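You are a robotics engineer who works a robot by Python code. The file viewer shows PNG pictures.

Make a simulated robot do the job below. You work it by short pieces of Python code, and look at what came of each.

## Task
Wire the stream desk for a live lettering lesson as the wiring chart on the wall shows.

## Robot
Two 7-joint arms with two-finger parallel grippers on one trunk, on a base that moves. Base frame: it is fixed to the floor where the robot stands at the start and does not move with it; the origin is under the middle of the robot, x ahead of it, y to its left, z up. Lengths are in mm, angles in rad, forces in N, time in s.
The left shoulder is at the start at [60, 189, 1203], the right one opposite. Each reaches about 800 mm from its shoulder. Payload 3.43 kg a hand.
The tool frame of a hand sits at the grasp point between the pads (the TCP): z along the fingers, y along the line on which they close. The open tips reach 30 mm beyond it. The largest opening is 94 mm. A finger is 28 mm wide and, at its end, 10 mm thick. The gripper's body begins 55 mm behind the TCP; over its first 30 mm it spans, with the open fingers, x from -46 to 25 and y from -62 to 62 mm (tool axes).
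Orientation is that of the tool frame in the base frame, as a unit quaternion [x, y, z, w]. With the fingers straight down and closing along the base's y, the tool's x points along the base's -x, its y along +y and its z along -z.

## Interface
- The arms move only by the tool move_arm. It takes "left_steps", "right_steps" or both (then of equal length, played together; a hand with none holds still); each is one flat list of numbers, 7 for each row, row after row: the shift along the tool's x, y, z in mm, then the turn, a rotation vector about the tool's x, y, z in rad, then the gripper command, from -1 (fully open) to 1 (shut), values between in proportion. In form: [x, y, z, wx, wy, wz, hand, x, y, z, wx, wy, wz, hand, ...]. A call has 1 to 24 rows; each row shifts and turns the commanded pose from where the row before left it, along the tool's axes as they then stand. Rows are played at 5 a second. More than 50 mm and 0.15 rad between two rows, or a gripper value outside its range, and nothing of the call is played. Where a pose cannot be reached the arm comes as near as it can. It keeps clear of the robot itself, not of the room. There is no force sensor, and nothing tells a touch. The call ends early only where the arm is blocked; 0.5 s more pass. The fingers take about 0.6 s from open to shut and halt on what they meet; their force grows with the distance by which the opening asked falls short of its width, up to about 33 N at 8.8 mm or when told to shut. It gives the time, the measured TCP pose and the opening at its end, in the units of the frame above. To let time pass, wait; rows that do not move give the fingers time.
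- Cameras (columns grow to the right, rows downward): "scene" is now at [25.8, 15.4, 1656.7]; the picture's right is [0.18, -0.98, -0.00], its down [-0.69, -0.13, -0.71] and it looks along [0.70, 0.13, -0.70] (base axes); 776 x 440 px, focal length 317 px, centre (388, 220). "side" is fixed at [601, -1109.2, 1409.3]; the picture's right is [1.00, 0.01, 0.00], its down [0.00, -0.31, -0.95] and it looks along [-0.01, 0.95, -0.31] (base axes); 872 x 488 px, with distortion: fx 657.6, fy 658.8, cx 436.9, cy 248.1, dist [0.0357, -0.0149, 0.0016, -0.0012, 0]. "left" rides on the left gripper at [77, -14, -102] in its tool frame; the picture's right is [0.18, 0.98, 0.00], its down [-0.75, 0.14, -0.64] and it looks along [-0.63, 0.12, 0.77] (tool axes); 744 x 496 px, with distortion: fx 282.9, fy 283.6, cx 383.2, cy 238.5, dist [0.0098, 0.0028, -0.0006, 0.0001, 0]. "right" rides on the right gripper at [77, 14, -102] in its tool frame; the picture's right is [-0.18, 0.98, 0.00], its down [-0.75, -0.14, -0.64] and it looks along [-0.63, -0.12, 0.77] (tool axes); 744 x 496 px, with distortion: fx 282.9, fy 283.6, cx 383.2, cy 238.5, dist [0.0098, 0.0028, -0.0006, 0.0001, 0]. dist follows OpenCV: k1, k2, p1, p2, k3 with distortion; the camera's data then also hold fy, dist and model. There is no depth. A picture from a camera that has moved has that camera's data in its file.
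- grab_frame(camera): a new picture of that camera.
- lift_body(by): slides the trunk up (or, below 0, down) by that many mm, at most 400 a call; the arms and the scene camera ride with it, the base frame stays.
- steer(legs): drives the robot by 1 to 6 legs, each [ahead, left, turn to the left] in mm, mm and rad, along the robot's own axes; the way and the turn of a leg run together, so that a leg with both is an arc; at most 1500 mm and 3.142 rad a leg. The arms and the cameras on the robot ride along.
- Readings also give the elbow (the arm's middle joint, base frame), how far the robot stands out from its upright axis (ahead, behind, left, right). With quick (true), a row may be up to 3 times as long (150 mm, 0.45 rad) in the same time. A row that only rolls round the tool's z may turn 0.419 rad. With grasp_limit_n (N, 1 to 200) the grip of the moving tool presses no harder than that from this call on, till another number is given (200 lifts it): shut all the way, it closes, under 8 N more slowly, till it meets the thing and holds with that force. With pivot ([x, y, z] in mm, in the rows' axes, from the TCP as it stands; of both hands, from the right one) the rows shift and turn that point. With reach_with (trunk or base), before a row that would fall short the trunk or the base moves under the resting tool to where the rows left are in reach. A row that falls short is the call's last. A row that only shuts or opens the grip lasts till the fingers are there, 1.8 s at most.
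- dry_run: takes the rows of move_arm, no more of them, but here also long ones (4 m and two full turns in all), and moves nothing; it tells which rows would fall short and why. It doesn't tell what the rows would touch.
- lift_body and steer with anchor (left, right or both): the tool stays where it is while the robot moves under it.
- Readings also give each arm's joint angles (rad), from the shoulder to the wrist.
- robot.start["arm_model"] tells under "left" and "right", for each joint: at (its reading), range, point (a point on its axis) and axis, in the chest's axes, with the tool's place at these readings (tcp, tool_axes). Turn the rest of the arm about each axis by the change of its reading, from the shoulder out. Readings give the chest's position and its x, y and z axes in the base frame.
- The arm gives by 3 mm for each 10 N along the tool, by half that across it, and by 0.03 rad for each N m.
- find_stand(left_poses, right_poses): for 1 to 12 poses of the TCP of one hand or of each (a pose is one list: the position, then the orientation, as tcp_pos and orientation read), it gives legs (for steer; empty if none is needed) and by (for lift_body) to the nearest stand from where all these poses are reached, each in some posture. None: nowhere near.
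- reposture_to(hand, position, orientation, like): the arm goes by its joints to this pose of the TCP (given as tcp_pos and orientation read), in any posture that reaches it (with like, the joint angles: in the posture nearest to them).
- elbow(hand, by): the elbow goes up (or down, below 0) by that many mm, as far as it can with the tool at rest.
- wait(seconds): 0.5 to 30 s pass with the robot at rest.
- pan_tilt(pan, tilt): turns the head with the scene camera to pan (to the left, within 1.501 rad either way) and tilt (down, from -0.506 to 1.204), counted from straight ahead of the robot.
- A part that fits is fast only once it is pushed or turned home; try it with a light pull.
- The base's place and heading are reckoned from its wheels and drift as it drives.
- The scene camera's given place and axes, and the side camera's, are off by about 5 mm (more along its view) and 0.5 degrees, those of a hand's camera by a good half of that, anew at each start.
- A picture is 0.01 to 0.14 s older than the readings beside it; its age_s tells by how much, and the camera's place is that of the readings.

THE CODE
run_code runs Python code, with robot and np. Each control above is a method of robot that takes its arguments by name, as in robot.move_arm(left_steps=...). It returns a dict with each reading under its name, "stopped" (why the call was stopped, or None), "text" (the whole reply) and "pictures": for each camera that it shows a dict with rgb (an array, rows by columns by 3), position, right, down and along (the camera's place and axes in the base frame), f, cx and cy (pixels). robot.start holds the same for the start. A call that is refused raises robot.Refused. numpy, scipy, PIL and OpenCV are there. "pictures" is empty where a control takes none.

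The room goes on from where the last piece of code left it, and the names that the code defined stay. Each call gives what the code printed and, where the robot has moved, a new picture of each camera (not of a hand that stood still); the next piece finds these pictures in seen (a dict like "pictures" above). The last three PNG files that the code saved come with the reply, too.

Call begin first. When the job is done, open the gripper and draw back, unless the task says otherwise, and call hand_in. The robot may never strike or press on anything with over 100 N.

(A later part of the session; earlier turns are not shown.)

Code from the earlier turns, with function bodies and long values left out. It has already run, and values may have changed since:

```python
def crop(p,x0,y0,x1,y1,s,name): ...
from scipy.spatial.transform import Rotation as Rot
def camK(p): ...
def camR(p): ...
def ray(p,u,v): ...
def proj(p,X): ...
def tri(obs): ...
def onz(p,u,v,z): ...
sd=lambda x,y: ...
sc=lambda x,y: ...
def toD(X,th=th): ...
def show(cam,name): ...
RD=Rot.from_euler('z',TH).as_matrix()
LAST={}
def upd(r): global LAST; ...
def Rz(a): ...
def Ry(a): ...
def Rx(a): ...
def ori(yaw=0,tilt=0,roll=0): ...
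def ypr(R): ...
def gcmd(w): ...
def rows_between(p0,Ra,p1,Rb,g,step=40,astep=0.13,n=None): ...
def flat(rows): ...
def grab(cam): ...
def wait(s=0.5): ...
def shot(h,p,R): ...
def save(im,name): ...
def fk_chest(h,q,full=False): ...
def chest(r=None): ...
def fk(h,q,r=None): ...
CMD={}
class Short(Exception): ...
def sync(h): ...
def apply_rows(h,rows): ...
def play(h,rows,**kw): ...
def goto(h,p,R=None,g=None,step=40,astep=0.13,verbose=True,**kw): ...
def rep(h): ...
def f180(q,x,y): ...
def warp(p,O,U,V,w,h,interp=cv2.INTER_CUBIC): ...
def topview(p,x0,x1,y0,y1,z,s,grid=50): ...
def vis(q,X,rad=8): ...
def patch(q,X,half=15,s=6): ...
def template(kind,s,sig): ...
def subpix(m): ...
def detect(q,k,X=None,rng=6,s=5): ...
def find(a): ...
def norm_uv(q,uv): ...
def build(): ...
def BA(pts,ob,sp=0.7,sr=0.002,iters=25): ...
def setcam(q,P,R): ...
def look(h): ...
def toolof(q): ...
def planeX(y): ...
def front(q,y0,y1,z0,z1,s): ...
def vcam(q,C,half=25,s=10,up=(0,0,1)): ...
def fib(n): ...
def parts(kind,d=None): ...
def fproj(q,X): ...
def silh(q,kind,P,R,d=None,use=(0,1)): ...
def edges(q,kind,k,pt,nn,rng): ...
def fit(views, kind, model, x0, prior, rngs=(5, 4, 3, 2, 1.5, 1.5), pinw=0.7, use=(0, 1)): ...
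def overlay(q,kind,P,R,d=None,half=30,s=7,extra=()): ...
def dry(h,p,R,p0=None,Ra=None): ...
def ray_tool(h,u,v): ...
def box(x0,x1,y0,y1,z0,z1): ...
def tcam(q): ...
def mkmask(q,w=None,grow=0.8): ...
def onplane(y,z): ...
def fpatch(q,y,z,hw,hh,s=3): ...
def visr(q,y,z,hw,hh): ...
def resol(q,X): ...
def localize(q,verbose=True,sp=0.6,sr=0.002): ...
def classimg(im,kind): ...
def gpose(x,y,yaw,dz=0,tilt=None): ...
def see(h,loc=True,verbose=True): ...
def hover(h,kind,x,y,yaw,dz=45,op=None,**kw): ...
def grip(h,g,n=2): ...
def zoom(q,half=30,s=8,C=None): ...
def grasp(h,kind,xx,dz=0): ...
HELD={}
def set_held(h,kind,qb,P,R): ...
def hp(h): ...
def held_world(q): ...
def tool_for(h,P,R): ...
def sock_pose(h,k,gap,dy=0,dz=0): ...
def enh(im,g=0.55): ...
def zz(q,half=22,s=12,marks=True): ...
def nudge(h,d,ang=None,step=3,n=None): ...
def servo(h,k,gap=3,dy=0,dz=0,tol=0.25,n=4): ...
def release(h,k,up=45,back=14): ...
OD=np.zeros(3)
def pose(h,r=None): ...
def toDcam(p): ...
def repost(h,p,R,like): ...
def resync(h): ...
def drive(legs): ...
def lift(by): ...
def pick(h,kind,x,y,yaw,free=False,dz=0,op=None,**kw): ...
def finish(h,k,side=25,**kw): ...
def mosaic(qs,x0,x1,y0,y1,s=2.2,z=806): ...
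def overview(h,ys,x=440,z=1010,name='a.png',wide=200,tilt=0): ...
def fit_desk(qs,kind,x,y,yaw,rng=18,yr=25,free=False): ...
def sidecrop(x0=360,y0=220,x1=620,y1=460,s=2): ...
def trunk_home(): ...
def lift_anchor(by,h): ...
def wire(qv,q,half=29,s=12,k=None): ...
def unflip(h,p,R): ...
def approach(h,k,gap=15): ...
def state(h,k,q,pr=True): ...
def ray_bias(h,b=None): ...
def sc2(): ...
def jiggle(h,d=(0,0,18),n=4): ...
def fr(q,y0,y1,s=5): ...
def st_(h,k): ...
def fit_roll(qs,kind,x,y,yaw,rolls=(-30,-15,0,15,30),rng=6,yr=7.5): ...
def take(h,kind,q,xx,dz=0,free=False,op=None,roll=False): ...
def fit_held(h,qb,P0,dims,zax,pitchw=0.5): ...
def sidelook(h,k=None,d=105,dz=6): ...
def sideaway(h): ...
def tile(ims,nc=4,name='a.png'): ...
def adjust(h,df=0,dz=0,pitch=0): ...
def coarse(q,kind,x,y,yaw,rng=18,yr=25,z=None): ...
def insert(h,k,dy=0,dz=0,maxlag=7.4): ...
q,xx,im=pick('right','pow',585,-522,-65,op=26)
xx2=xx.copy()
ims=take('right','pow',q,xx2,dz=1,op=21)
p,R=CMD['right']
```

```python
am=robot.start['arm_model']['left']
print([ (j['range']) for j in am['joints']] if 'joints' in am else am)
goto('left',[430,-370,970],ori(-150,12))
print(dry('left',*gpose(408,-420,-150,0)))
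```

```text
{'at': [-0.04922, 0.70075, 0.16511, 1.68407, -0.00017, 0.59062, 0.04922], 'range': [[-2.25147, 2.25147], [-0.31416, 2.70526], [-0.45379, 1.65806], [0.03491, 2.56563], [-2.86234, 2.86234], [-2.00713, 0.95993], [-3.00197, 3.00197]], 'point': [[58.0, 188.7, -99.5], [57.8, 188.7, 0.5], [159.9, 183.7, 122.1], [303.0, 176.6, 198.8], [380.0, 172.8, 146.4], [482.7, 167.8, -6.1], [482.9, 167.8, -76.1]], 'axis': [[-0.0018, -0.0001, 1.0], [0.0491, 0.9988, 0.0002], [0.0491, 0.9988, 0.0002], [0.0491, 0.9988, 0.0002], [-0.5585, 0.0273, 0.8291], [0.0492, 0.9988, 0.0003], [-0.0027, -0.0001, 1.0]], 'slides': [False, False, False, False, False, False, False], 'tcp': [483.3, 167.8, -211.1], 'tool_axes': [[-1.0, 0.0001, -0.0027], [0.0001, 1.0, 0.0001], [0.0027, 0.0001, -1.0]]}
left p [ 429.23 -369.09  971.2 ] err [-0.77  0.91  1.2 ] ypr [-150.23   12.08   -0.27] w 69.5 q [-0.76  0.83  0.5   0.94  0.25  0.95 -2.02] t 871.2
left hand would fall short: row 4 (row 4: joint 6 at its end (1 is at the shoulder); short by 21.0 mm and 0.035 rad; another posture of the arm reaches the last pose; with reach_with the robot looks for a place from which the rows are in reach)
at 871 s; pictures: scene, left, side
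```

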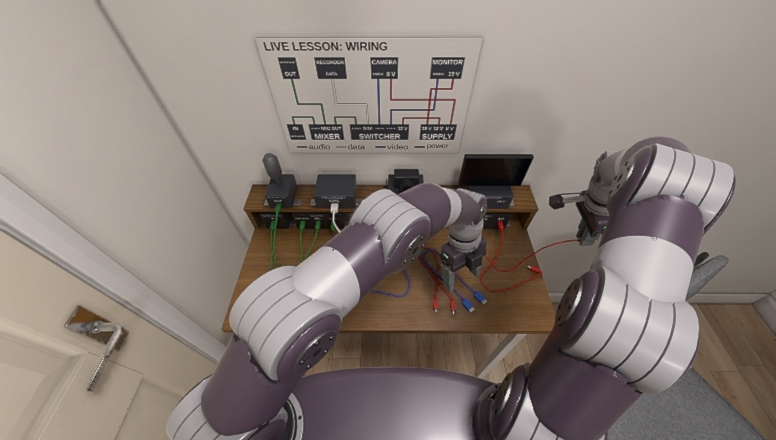

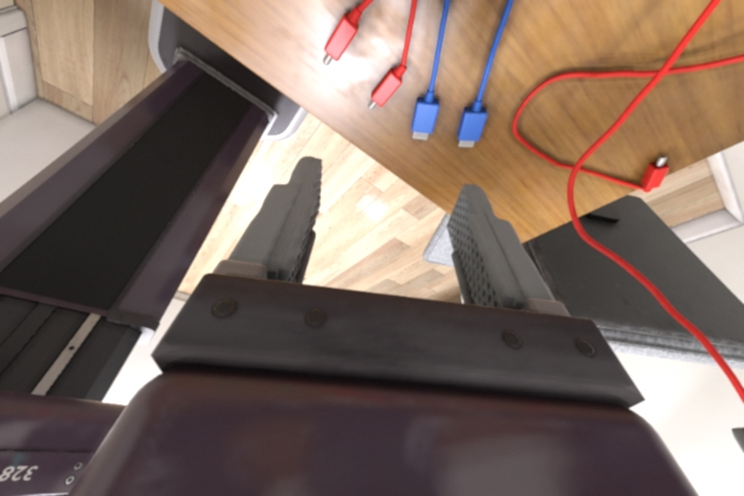

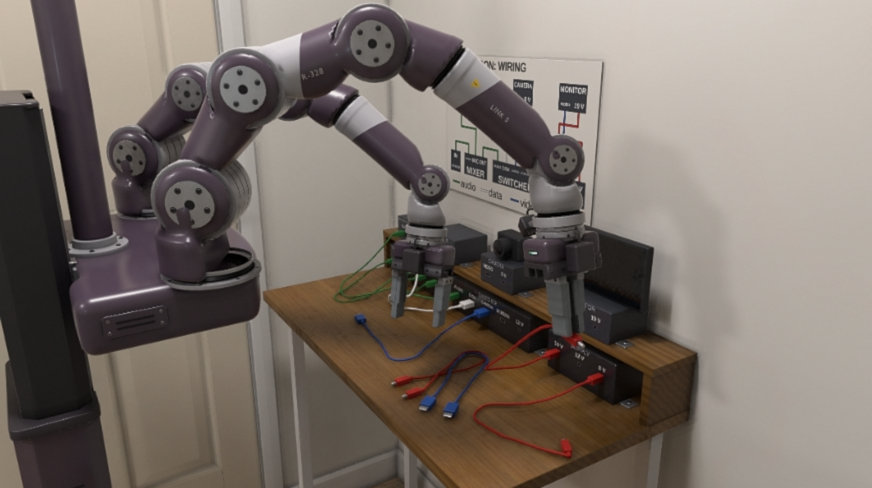

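```python
from scipy.spatial.transform import Rotation as Rot_
from scipy.optimize import least_squares as lsq_
AM=robot.start['arm_model']
def fk(h,qq,dz=0):
    m=AM[h]; p=np.array(m['tcp'],float); R=np.array(m['tool_axes'],float).T
    for i in range(6,-1,-1):
        a=np.array(m['axis'][i],float); a/=np.linalg.norm(a); c=np.array(m['point'][i],float)
        Q=Rot_.from_rotvec(a*(qq[i]-m['at'][i])).as_matrix(); p=c+Q@(p-c); R=Q@R
    C=np.array(LAST['chest axes'],float).T; c=np.array(LAST['chest position'],float)+[0,0,dz]
    return RD.T@(c+C@p)+OD, RD.T@C@R
for h in('left','right'):
    p,R=fk(h,LAST[h+'_joint angles']); print(p,pose(h)[0],ypr(R),ypr(pose(h)[1]))
def ik(h,p,R,dz=0,q0=None):
    rg=np.array(AM[h]['range']); mid=rg.mean(1); hw=(rg[:,1]-rg[:,0])/2; best=None
    for q7 in ([-2.3,0,2.3] if q0 is None else [None]):
        s=np.array([0,0.6,0.6,1.3,0,0.5,q7]) if q0 is None else np.array(q0)
        def res(qq):
            pp,RR=fk(h,qq,dz); mg=np.minimum(qq-rg[:,0],rg[:,1]-qq)
            return np.r_[(pp-p),300*Rot_.from_matrix(RR@R.T).as_rotvec(),1.5*np.maximum(0.4-mg,0)]
        r=lsq_(res,s,bounds=(rg[:,0],rg[:,1]))
        if best is None or r.cost<best.cost: best=r
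    qq=best.x; return np.round(qq,2),round(float(np.abs(best.fun[:6]).max()),1),round(float(np.minimum(qq-rg[:,0],rg[:,1]-qq).min()),2)
for nm,g in [('B2a',(408,-420,-150)),('B2b',(430,-460,-150)),('R2a',(405,-322,180)),('R2b',(401,-371,180))]:
    for h in('left','right'):
        for dz in(0,100): print(nm,h,dz,ik(h,*gpose(*g),dz))
```

```text
[ 428.46 -368.91  971.97] [ 429.23 -369.09  971.2 ] [-150.18   11.94   -0.09] [-150.23   12.08   -0.27]
[ 487.67 -660.21 1050.61] [ 489.75 -660.27 1050.1 ] [-90.49  11.82   0.02] [-90.43  11.77   0.01]
B2a left 0 (array([-0.74,  1.63, -0.21,  0.92,  0.45,  0.96, -2.16]), 3.9, 0.0)
B2a left 100 (array([-0.75,  1.95, -0.21,  0.56,  0.44,  0.96, -2.15]), 11.5, 0.0)
B2a right 0 (array([-0.02,  0.89,  0.69,  1.22, -0.29,  0.7 ,  2.9 ]), 0.0, 0.11)
B2a right 100 (array([-0.02,  1.21,  0.75,  0.84, -0.29,  0.7 ,  2.9 ]), 0.0, 0.11)
B2b left 0 (array([-0.77,  1.68, -0.21,  0.79,  0.44,  0.96, -2.1 ]), 19.5, 0.0)
B2b left 100 (array([-0.77,  1.97, -0.22,  0.47,  0.44,  0.96, -2.09]), 28.0, 0.0)
B2b right 0 (array([ 0.07,  1.09,  0.33,  1.37, -0.34,  0.69,  2.84]), 0.0, 0.16)
B2b right 100 (array([ 0.08,  1.38,  0.41,  1.01, -0.34,  0.69,  2.84]), 0.0, 0.16)
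R2a left 0 (array([-0.66,  1.53, -0.21,  1.16,  0.28,  0.96, -2.68]), 7.0, 0.0)
R2a left 100 (array([-0.67,  1.84, -0.21,  0.83,  0.28,  0.96, -2.67]), 11.4, 0.0)
R2a right 0 (array([-0.15,  0.74,  1.22,  0.6 ,  0.04,  0.96, -3.  ]), 8.6, 0.0)
R2a right 100 (array([-0.15,  1.19,  1.12,  0.25,  0.04,  0.96, -3.  ]), 8.7, 0.0)
R2b left 0 (array([-0.74,  1.56, -0.21,  1.08,  0.31,  0.96, -2.6 ]), 16.6, 0.0)
R2b left 100 (array([-0.74,  1.86, -0.21,  0.76,  0.3 ,  0.96, -2.6 ]), 20.8, 0.0)
R2b right 0 (array([-0.05,  1.34, -0.21,  1.79, -0.07,  0.61, -3.  ]), 19.6, 0.0)
R2b right 100 (array([-0.05,  1.64, -0.21,  1.52, -0.07,  0.57, -3.  ]), 19.2, 0.0)
at 871 s; pictures: none, as the robot has not moved
```

```python
goto('left',[440,-200,1010],ori(-70,5))
print(ik('left',np.array([615,-393,881.]),ori(-82,28)), ik('left',np.array([615,-361,966.]),ori(-82,28)), ik('left',np.array([615,-425,966.]),ori(-82,28)))
print(ik('right',*gpose(615,-605,-15)))
goto('right',[450,-640,1000],ori(-70,15),step=25)
goto('right',[470,-610,930],ori(-45,22),step=20)
ql=see('left',False); s1=sidecrop()
goto('right',[540,-600,870],ori(-22,22),step=15)
ql2=see('left',False); s2=sidecrop()
tile([s1,s2])
```

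```text
left p [ 441.1  -199.69 1010.4 ] err [1.1  0.31 0.4 ] ypr [-69.99   5.08  -0.  ] w 69.5 q [-0.5   0.31  0.72  1.51  0.11  0.55 -0.82] t 874.1
(array([-0.53,  1.83, -0.21,  0.34,  0.48,  0.91, -1.14]), 8.5, 0.05) (array([-0.48,  1.4 , -0.08,  0.75,  0.54,  0.84, -1.27]), 0.0, 0.11) (array([-0.58,  1.64, -0.21,  0.44,  0.44,  0.96, -1.05]), 9.0, 0.0)
(array([ 0.45,  1.11,  0.52,  0.99,  0.42,  0.16, -0.59]), 0.0, 0.8)
right p [ 448.42 -639.77 1001.8 ] err [-1.58  0.23  1.8 ] ypr [-70.2   14.98  -0.21] w 11.3 q [ 0.57  0.36  0.7   1.46 -0.39  0.44  0.99] t 875.4
right p [ 469.36 -607.82  930.6 ] err [-0.64  2.18  0.6 ] ypr [-45.44  21.83  -0.22] w 11.3 q [ 0.51  0.34  1.07  1.28 -0.85  0.14  1.11] t 876.7
right p [ 540.85 -599.07  870.7 ] err [0.85 0.93 0.7 ] ypr [-22.33  21.91   0.11] w 11.3 q [ 0.48  0.97  0.34  1.47 -0.92 -0.04  0.83] t 879.1
at 880 s; pictures: scene, right, left, side, a.png
```

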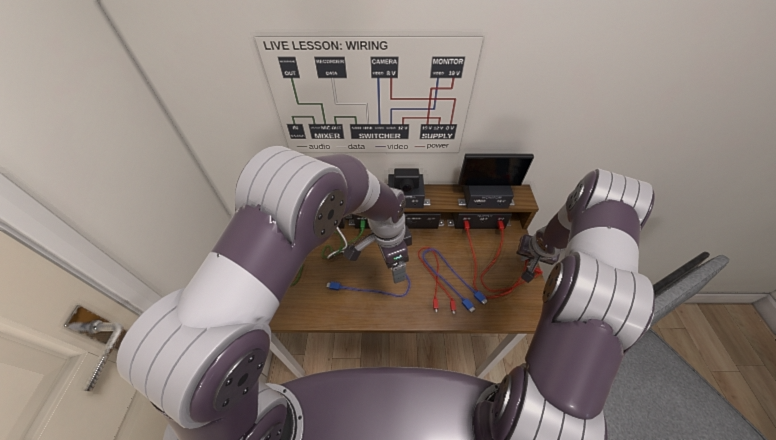

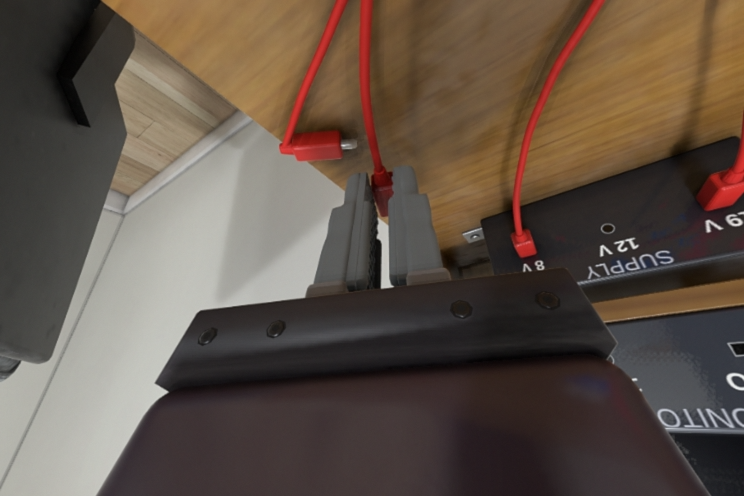

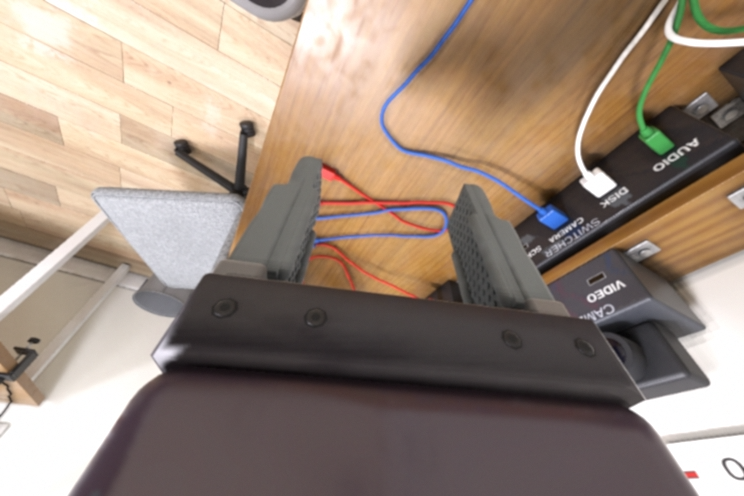

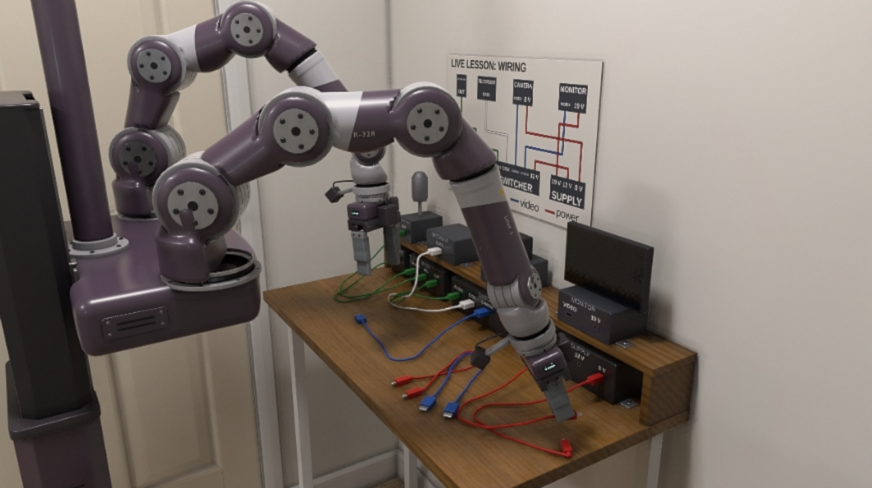

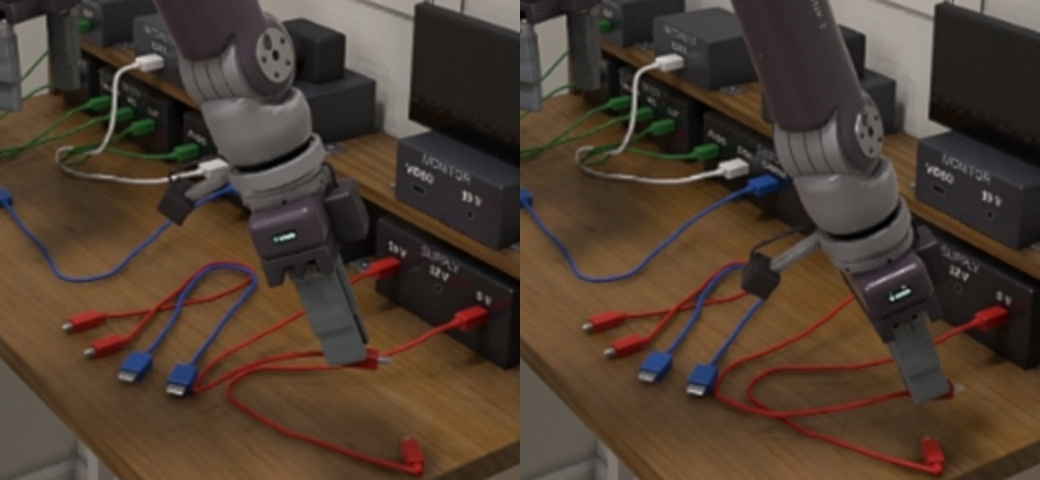

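```python
p,R=gpose(632,-610,-12,dz=8); goto('right',p+[0,0,10],R,step=12)
p,R=gpose(630,-610,-12,dz=0.5); goto('right',p,R,step=6)
grip('right',gcmd(28),4); HELD.pop('right',None)
goto('right',p+[-12,0,50],step=12); goto('right',[500,-560,1000],ori(0,5))
qs=overview('right',[-500,-330])
```

```text
right p [ 605.53 -603.07  854.8 ] err [0.43 1.21 1.2 ] ypr [-12.34  21.81   0.08] w 11.3 q [ 0.45  1.46 -0.23  1.39 -2.6  -0.17  2.39] t 881.6
right p [ 602.6  -604.62  836.3 ] err [-0.5  -0.34  0.2 ] ypr [-12.34  21.81   0.08] w 11.3 q [ 0.46  1.49 -0.22  1.37 -2.55 -0.16  2.33] t 882.7
right p [ 590.45 -603.47  887.  ] err [-0.66  0.81  0.9 ] ypr [-12.58  21.8    0.01] w 27.9 q [ 0.47  1.3  -0.21  1.55 -2.52 -0.16  2.29] t 885.2
NOTE None {'right hand out of reach, approached as far as the arm can': 'row 2 (row 2: joint 5 at its end (1 is at the shoulder); short by 5.0 mm and 0.017 rad)'}
right p [ 545.9  -582.77  938.9 ] err [0. 0. 0.] ypr [-6.36 14.44 -0.38] w 27.9 q [ 0.47  1.09 -0.2   1.75 -2.83 -0.27  2.5 ] t 886.1
Traceback (most recent call last):
  File "code95", line 4, in <module>
    goto('right',p+[-12,0,50],step=12); goto('right',[500,-560,1000],ori(0,5))
                                        ~~~~^^^^^^^^^^^^^^^^^^^^^^^^^^^^^^^^^^
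  File "code8", line 25, in goto
    r=play(h,rows_between(p0,Ra,p,R,GR[h],step,astep),**kw)
  File "code8", line 19, in play
    sync(h); rep(h); raise Short()
                     ^^^^^^^^^^^^^
Short
at 886 s; pictures: scene, right, side
```

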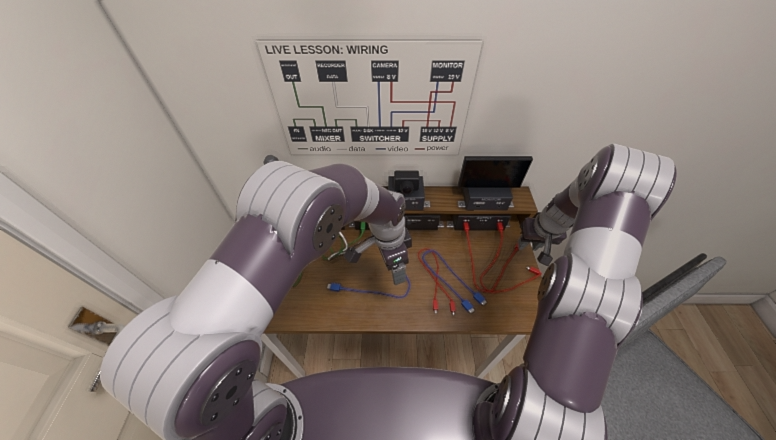

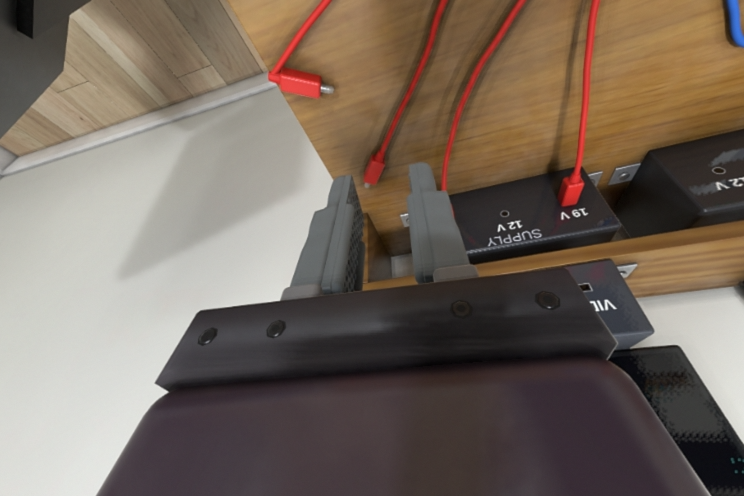

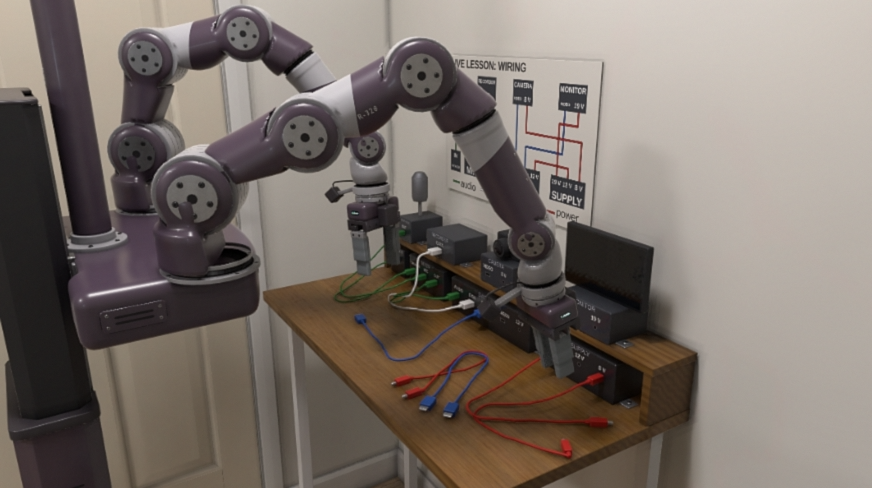

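```python
print(LAST['trunk travel left (down, up)'])
resync('right'); resync('left')
goto('right',[500,-570,1040],ori(0,24))
def repost(h,p,R,like):
    pb=RD@(np.array(p,float)-OD); qb=Rot.from_matrix(RD@R).as_quat()
    r=upd(robot.reposture_to(hand=h,position=[float(v) for v in pb],orientation=[float(v) for v in qb],like=[float(v) for v in like]))
    print(r['stopped']); CMD[h]=(np.array(p,float),R); rep(h)
p=np.array([440,-520,1050.]); R=ori(-15,5); s=ik('right',p,R,q0=[0.3,0.33,0.48,1.84,0,0.48,-0.1]); print(s)
try: repost('right',p,R,s[0])
except robot.Refused as e: print('refused',e)
```

```text
[-784.0, 206.0]
right p [ 501.5  -568.98 1041.9 ] err [1.5  1.02 1.9 ] ypr [-0.24 23.92 -0.11] w 27.9 q [ 0.54  0.7  -0.18  2.1  -2.2  -0.26  1.73] t 887.1
(array([ 0.4 ,  0.28,  0.43,  1.82,  0.02,  0.52, -0.16]), 0.0, 0.44)
None
right p [ 439.95 -520.41 1049.9 ] err [-0.05 -0.41 -0.1 ] ypr [-14.92   4.96  -0.22] w 27.9 q [ 0.4   0.38  0.19  1.97  0.02  0.51 -0.15] t 889.8
at 890 s; pictures: scene, right, side
```

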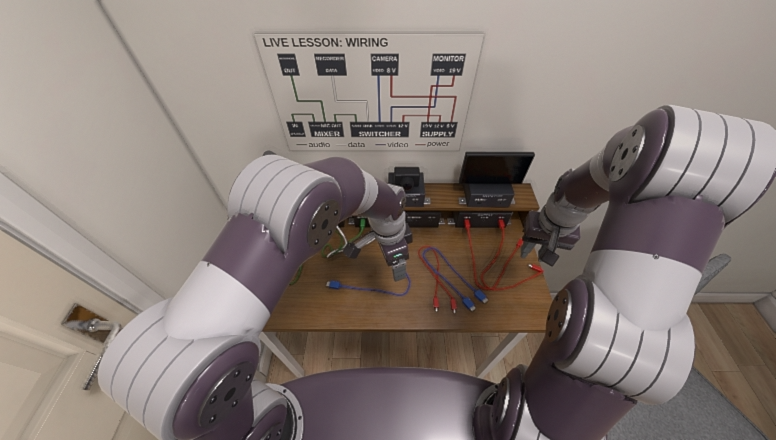

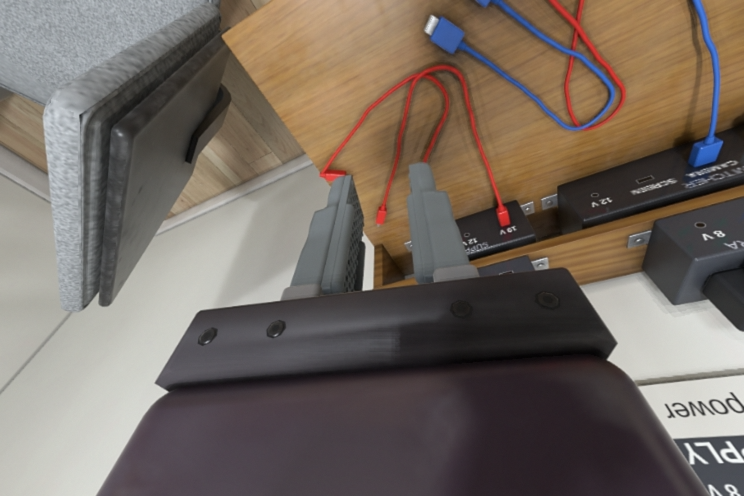

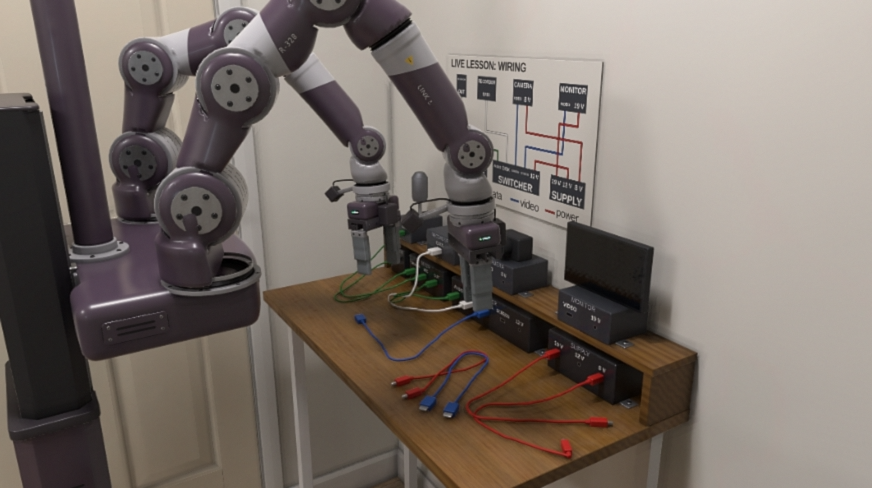

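```python
resync('left'); goto('left',[440,40,1010],ori(0,0))
goto('right',[440,-430,1000],ori(-80,5)); 
print(dry('right',[440,-410,930],ori(-148,15)))
goto('right',[440,-410,930],ori(-148,15))
print(dry('right',*gpose(408,-420,-150,0)))
q,xx,im=pick('right','hdmi',408,-420,-148,op=36)
tile([im])
```

```text
left p [ 441.54   40.2  1009.9 ] err [ 1.54  0.2  -0.1 ] ypr [-0.13 -0.    0.  ] w 69.5 q [ 0.11  0.11  0.86  1.58  0.    0.59 -0.12] t 892.5
right p [ 439.68 -430.69 1000.2 ] err [-0.32 -0.69  0.2 ] ypr [-80.04   5.04   0.18] w 27.9 q [ 0.11  0.43  0.33  1.97 -0.21  0.4   1.49] t 895.0
every row is in reach
right p [ 440.4  -410.24  931.2 ] err [ 0.4  -0.24  1.2 ] ypr [-147.93   15.04    0.05] w 27.9 q [ 0.02  0.68  0.41  1.67 -0.25  0.61  2.78] t 898.2
every row is in reach
right p [ 432.41 -406.56  880.8 ] err [ 1.09 -1.13  0.2 ] ypr [-148.13   21.99   -0.08] w 35.9 q [-0.02  0.86  0.43  1.54 -0.31  0.68  2.88] t 899.0
 plug hdmi [ 409.48 -419.59 -147.01   -0.07   -0.76   -0.69] e 0.31 n 148 coarse 0.93
at 899 s; pictures: scene, right, left, side, a.png
```

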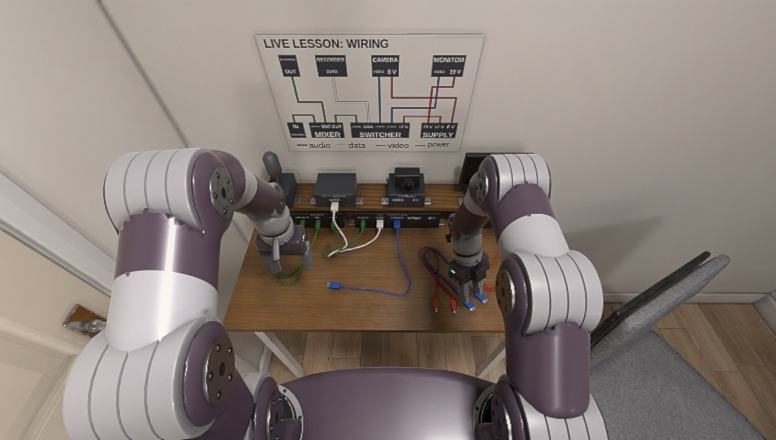

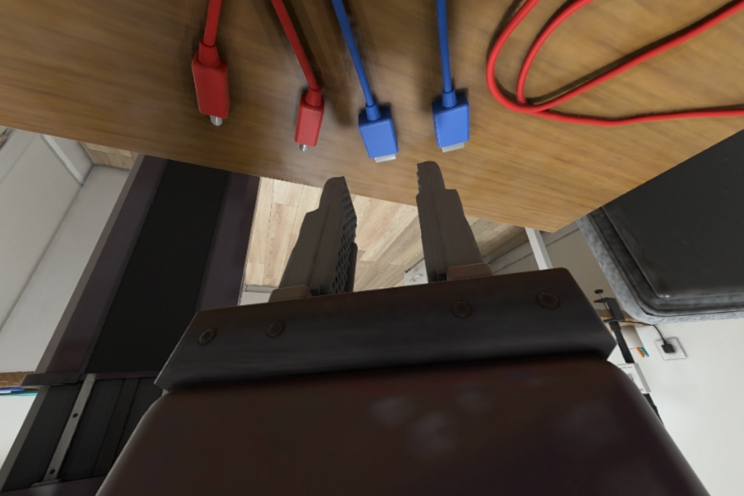

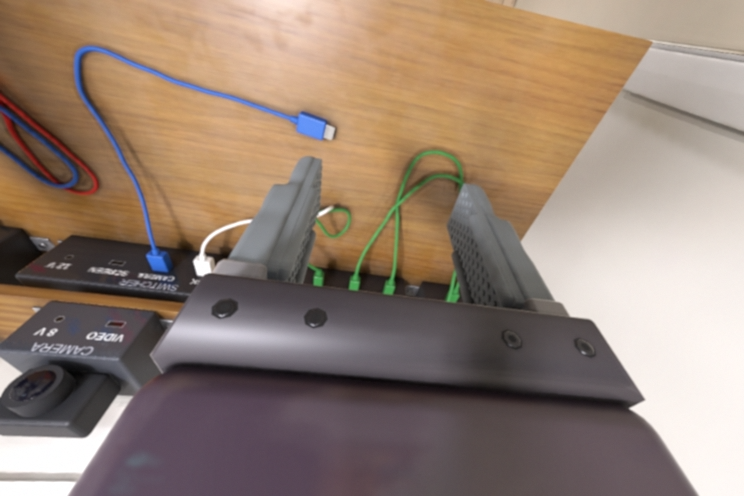

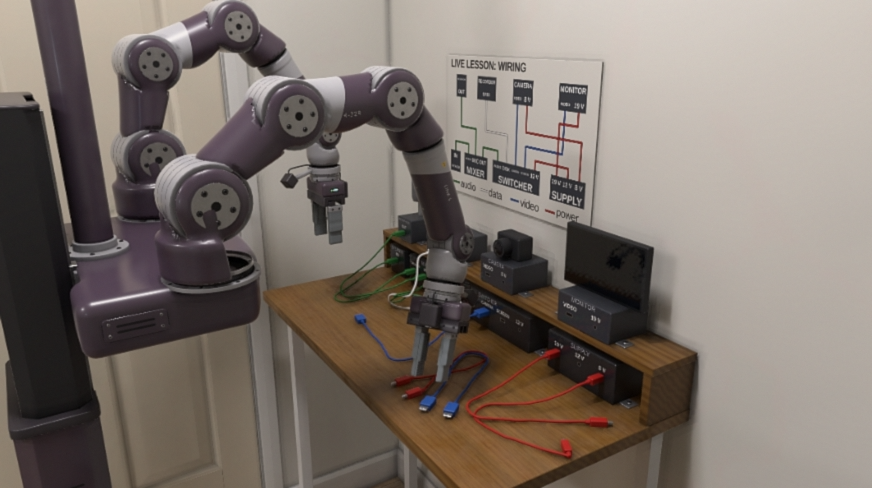

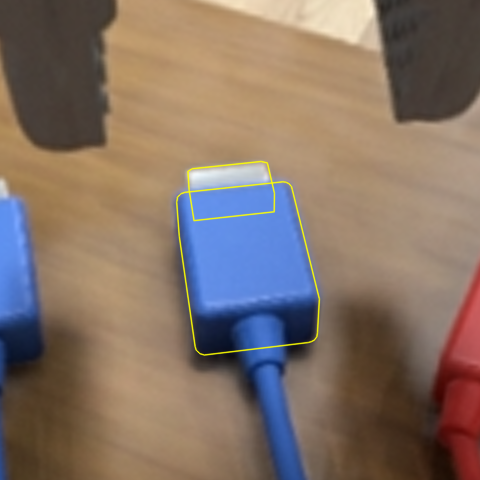

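```python
ims=take('right','hdmi',q,xx,op=28)
p,R=CMD['right']; goto('right',p+[5,3,50],step=15)
goto('right',[490,-370,1010],ori(-110,12),step=25); s1=sidecrop()
goto('right',[500,-340,1110],ori(-60,8),step=25); s2=sidecrop()
tile(ims+[s1,s2])
```

```text
at bottom [-0.36  0.18 -0.29]
 plug hdmi [ 409.7  -419.58 -147.33   -0.09   -0.88   -0.54] e 0.31 n 148 coarse 0.88
 held [-14.57   0.48  36.3 ] pitch -0.89
 w 18.7
right p [ 437.19 -400.36  885.9 ] err [ 0.08  0.56 -0.05] ypr [-147.12   22.02   -0.17] w 18.7 q [-0.04  0.85  0.42  1.52 -0.3   0.7   2.87] t 904.8
right p [ 489.16 -371.77 1008.8 ] err [-0.84 -1.77 -1.2 ] ypr [-109.8    12.06    0.3 ] w 18.9 q [-0.11  0.55  0.33  1.66 -0.29  0.72  2.26] t 906.4
right p [ 497.94 -339.39 1110.1 ] err [-2.06  0.61  0.1 ] ypr [-59.87   7.85   0.21] w 18.9 q [-0.15  0.34  0.23  1.73 -0.18  0.8   1.32] t 908.6
at 909 s; pictures: scene, right, side, a.png
```

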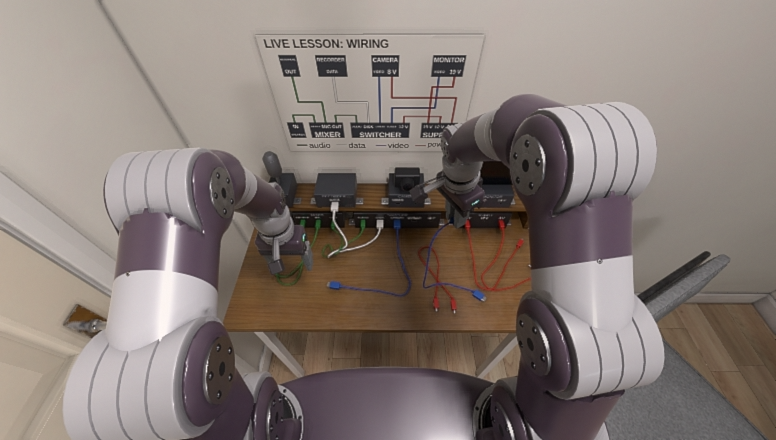

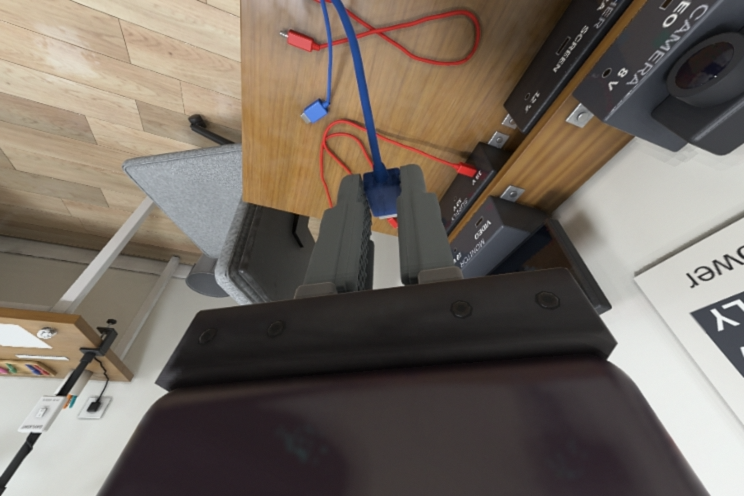

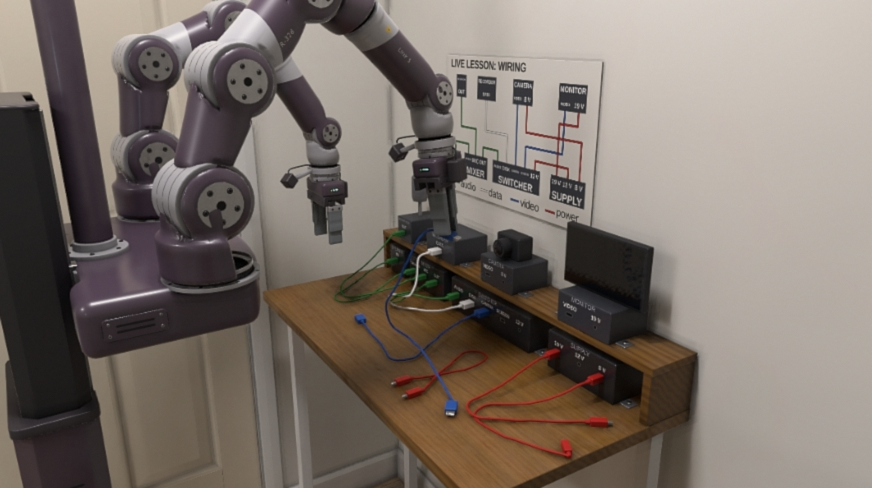

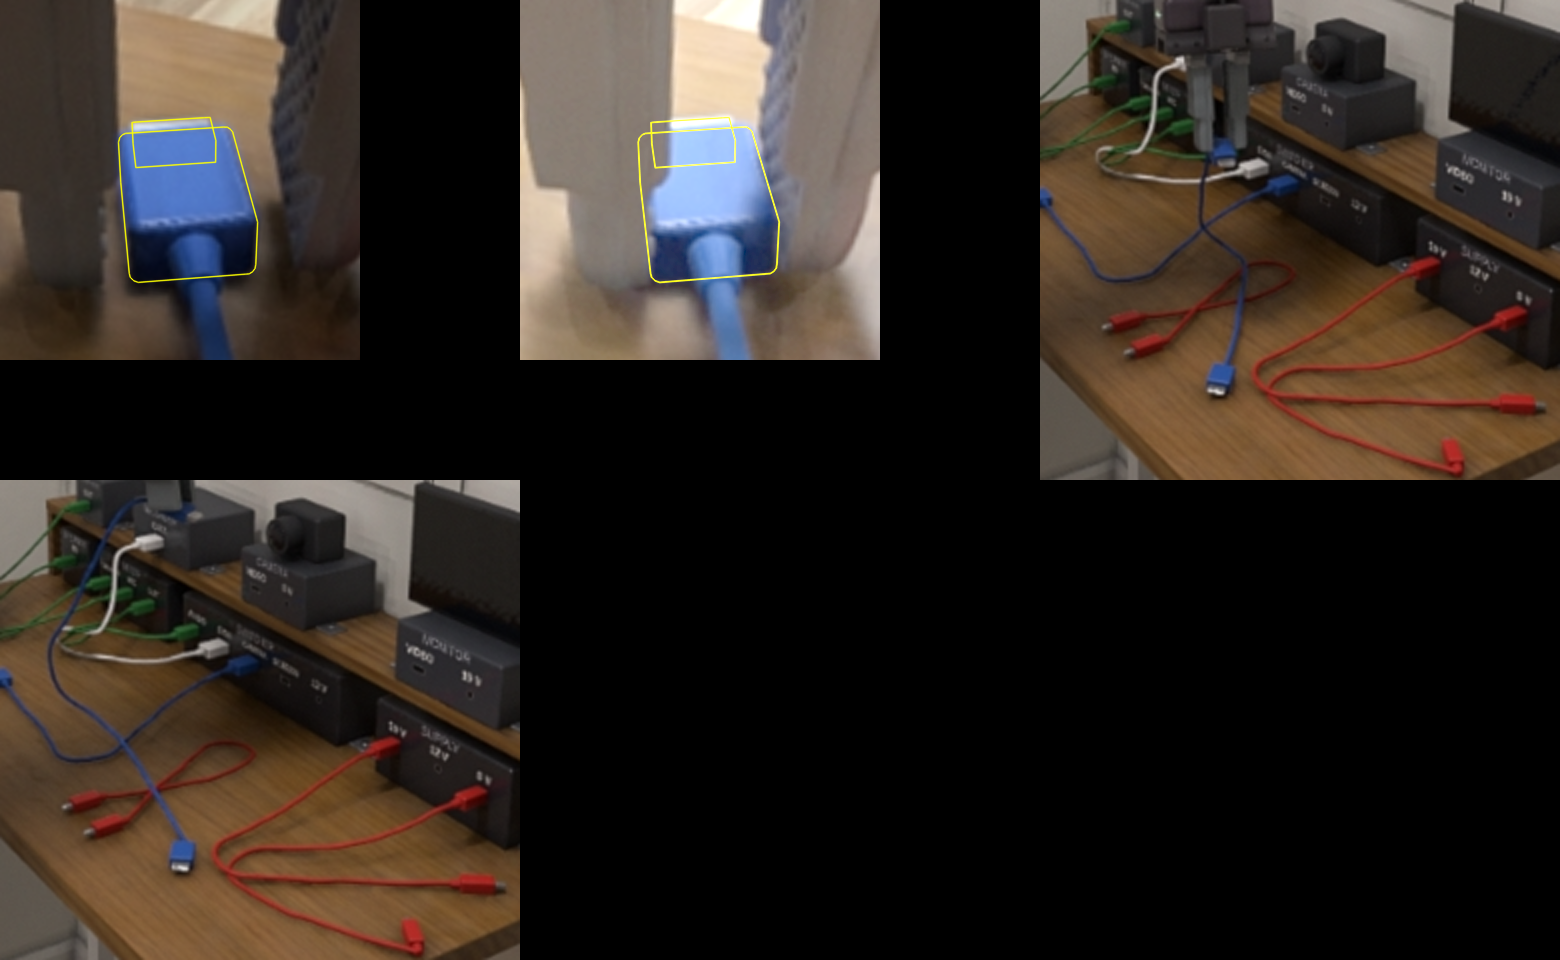

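```python
goto('right',[470,-380,1110],ori(-20,8),step=25)
lift(190); s1=sidecrop(300,120,620,460)
goto('right',[440,-130,1300],ori(-10,8),step=20); wait(2.0)
s2=sidecrop(300,120,620,460); tile([s1,s2])
```

```text
right p [ 467.73 -380.2  1111.1 ] err [-2.27 -0.2   1.1 ] ypr [-19.87   7.98   0.1 ] w 18.9 q [-0.01  0.2   0.27  1.91 -0.08  0.64  0.43] t 910.5
None [-965.0, 25.0]
right p [ 440.77 -130.49 1300.2 ] err [ 0.77 -0.49  0.2 ] ypr [-10.1    7.94  -0.1 ] w 18.6 q [-0.67  0.39  0.17  1.72 -0.15  0.78  0.95] t 918.8
at 921 s; pictures: scene, right, left, side, a.png
```

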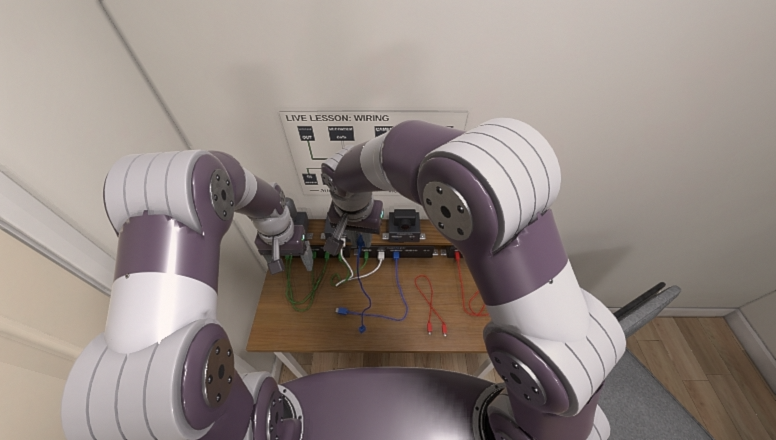

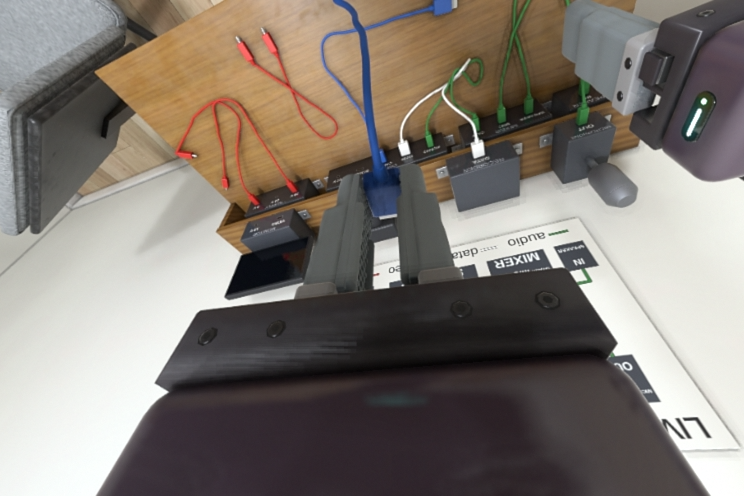

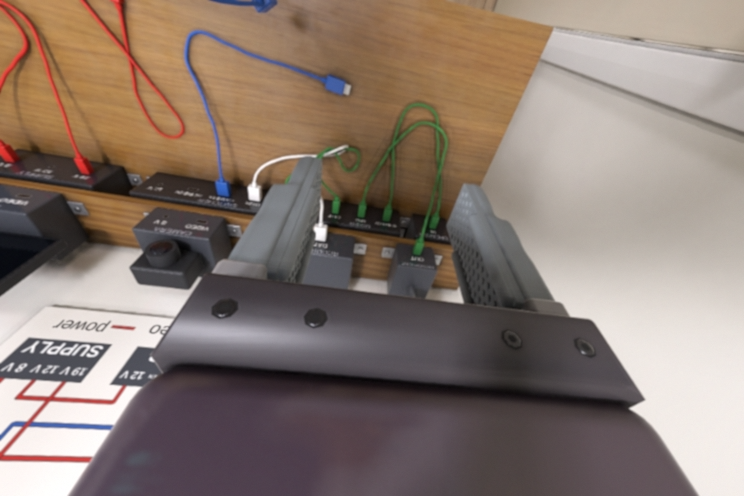

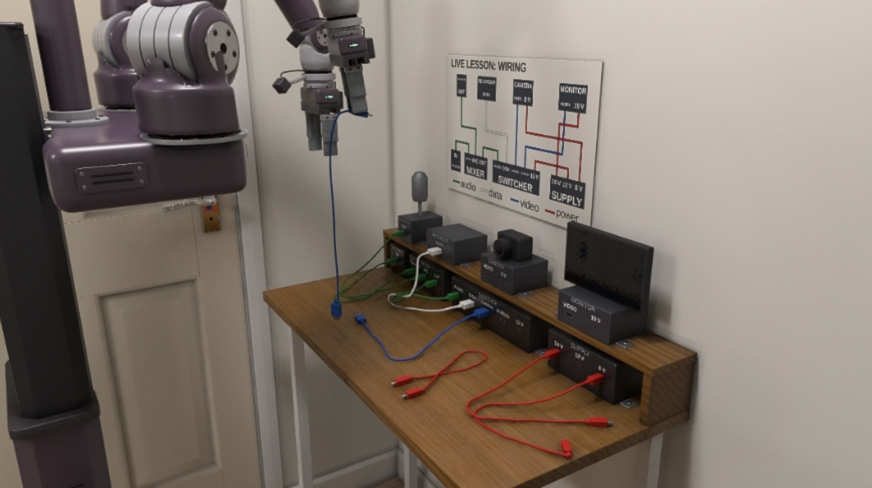

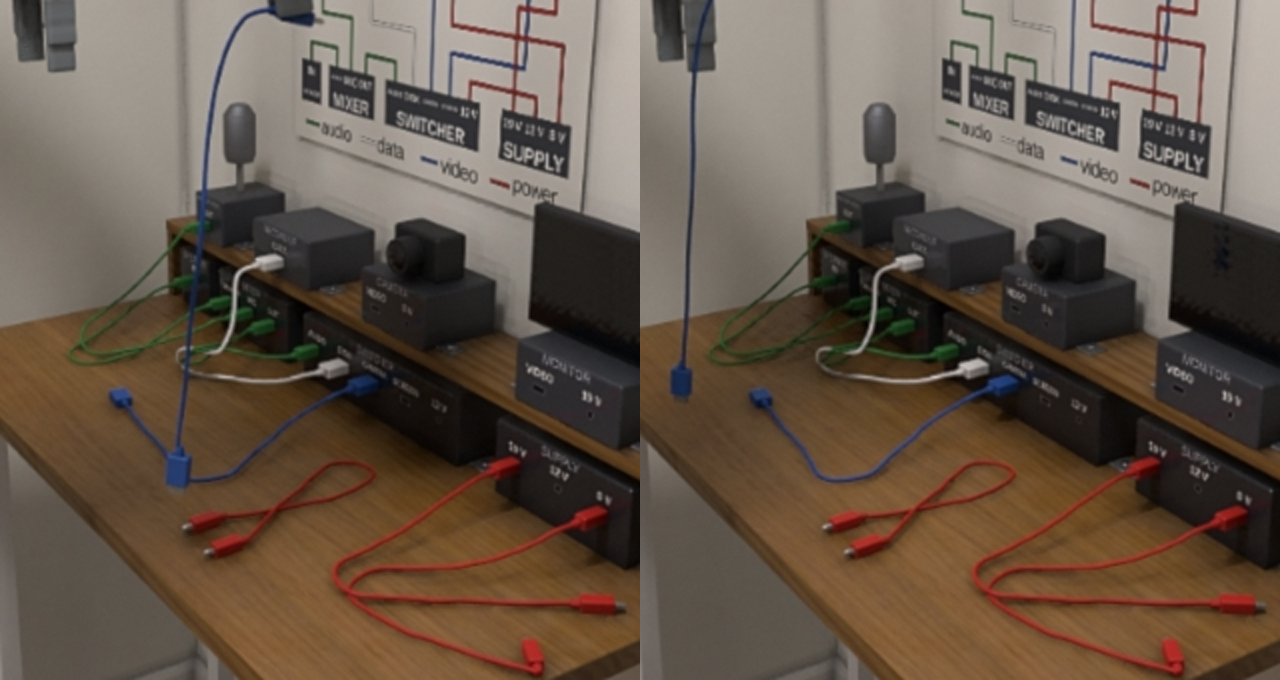

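```python
goto('right',[445,-100,1300],step=10); lift(-40); wait(1.0)
p=CMD['right'][0]; print(p)
goto('right',[445,-105,1249],ori(-10,8),step=6)
goto('right',[445,-175,1222],step=12); s1=sidecrop(300,220,620,460)
goto('right',[445,-260,1150],ori(0,8),step=15)
goto('right',[455,-290,1080],ori(0,8),step=15); s2=sidecrop(300,220,620,460)
tile([s1,s2])
```

```text
right p [ 446.94 -100.82 1299.6 ] err [ 1.94 -0.82 -0.4 ] ypr [-10.25   7.89  -0.32] w 18.6 q [-0.71  0.47  0.14  1.62 -0.15  0.83  0.99] t 925.5
None [-925.0, 65.0]
[ 446.08  -99.51 1259.53]
right p [ 444.91 -106.66 1251.5 ] err [-0.09 -1.66  2.5 ] ypr [-10.1    7.94  -0.1 ] w 18.6 q [-0.7   0.47  0.17  1.64 -0.15  0.78  0.99] t 930.3
right p [ 444.21 -175.42 1223.1 ] err [-0.79 -0.42  1.1 ] ypr [-10.1    8.19  -0.04] w 18.6 q [-0.56  0.37  0.26  1.82 -0.17  0.6   0.89] t 932.3
right p [ 446.41 -260.56 1150.1 ] err [ 1.41 -0.56  0.1 ] ypr [-0.13  8.2   0.2 ] w 18.6 q [-0.34  0.4   0.39  1.94 -0.17  0.28  0.51] t 935.3
right p [ 457.16 -289.95 1081.4 ] err [2.16 0.05 1.4 ] ypr [-0.37  8.44  0.26] w 18.6 q [-0.25  0.56  0.5   1.84 -0.29  0.11  0.54] t 937.0
at 937 s; pictures: scene, right, left, side, a.png
```

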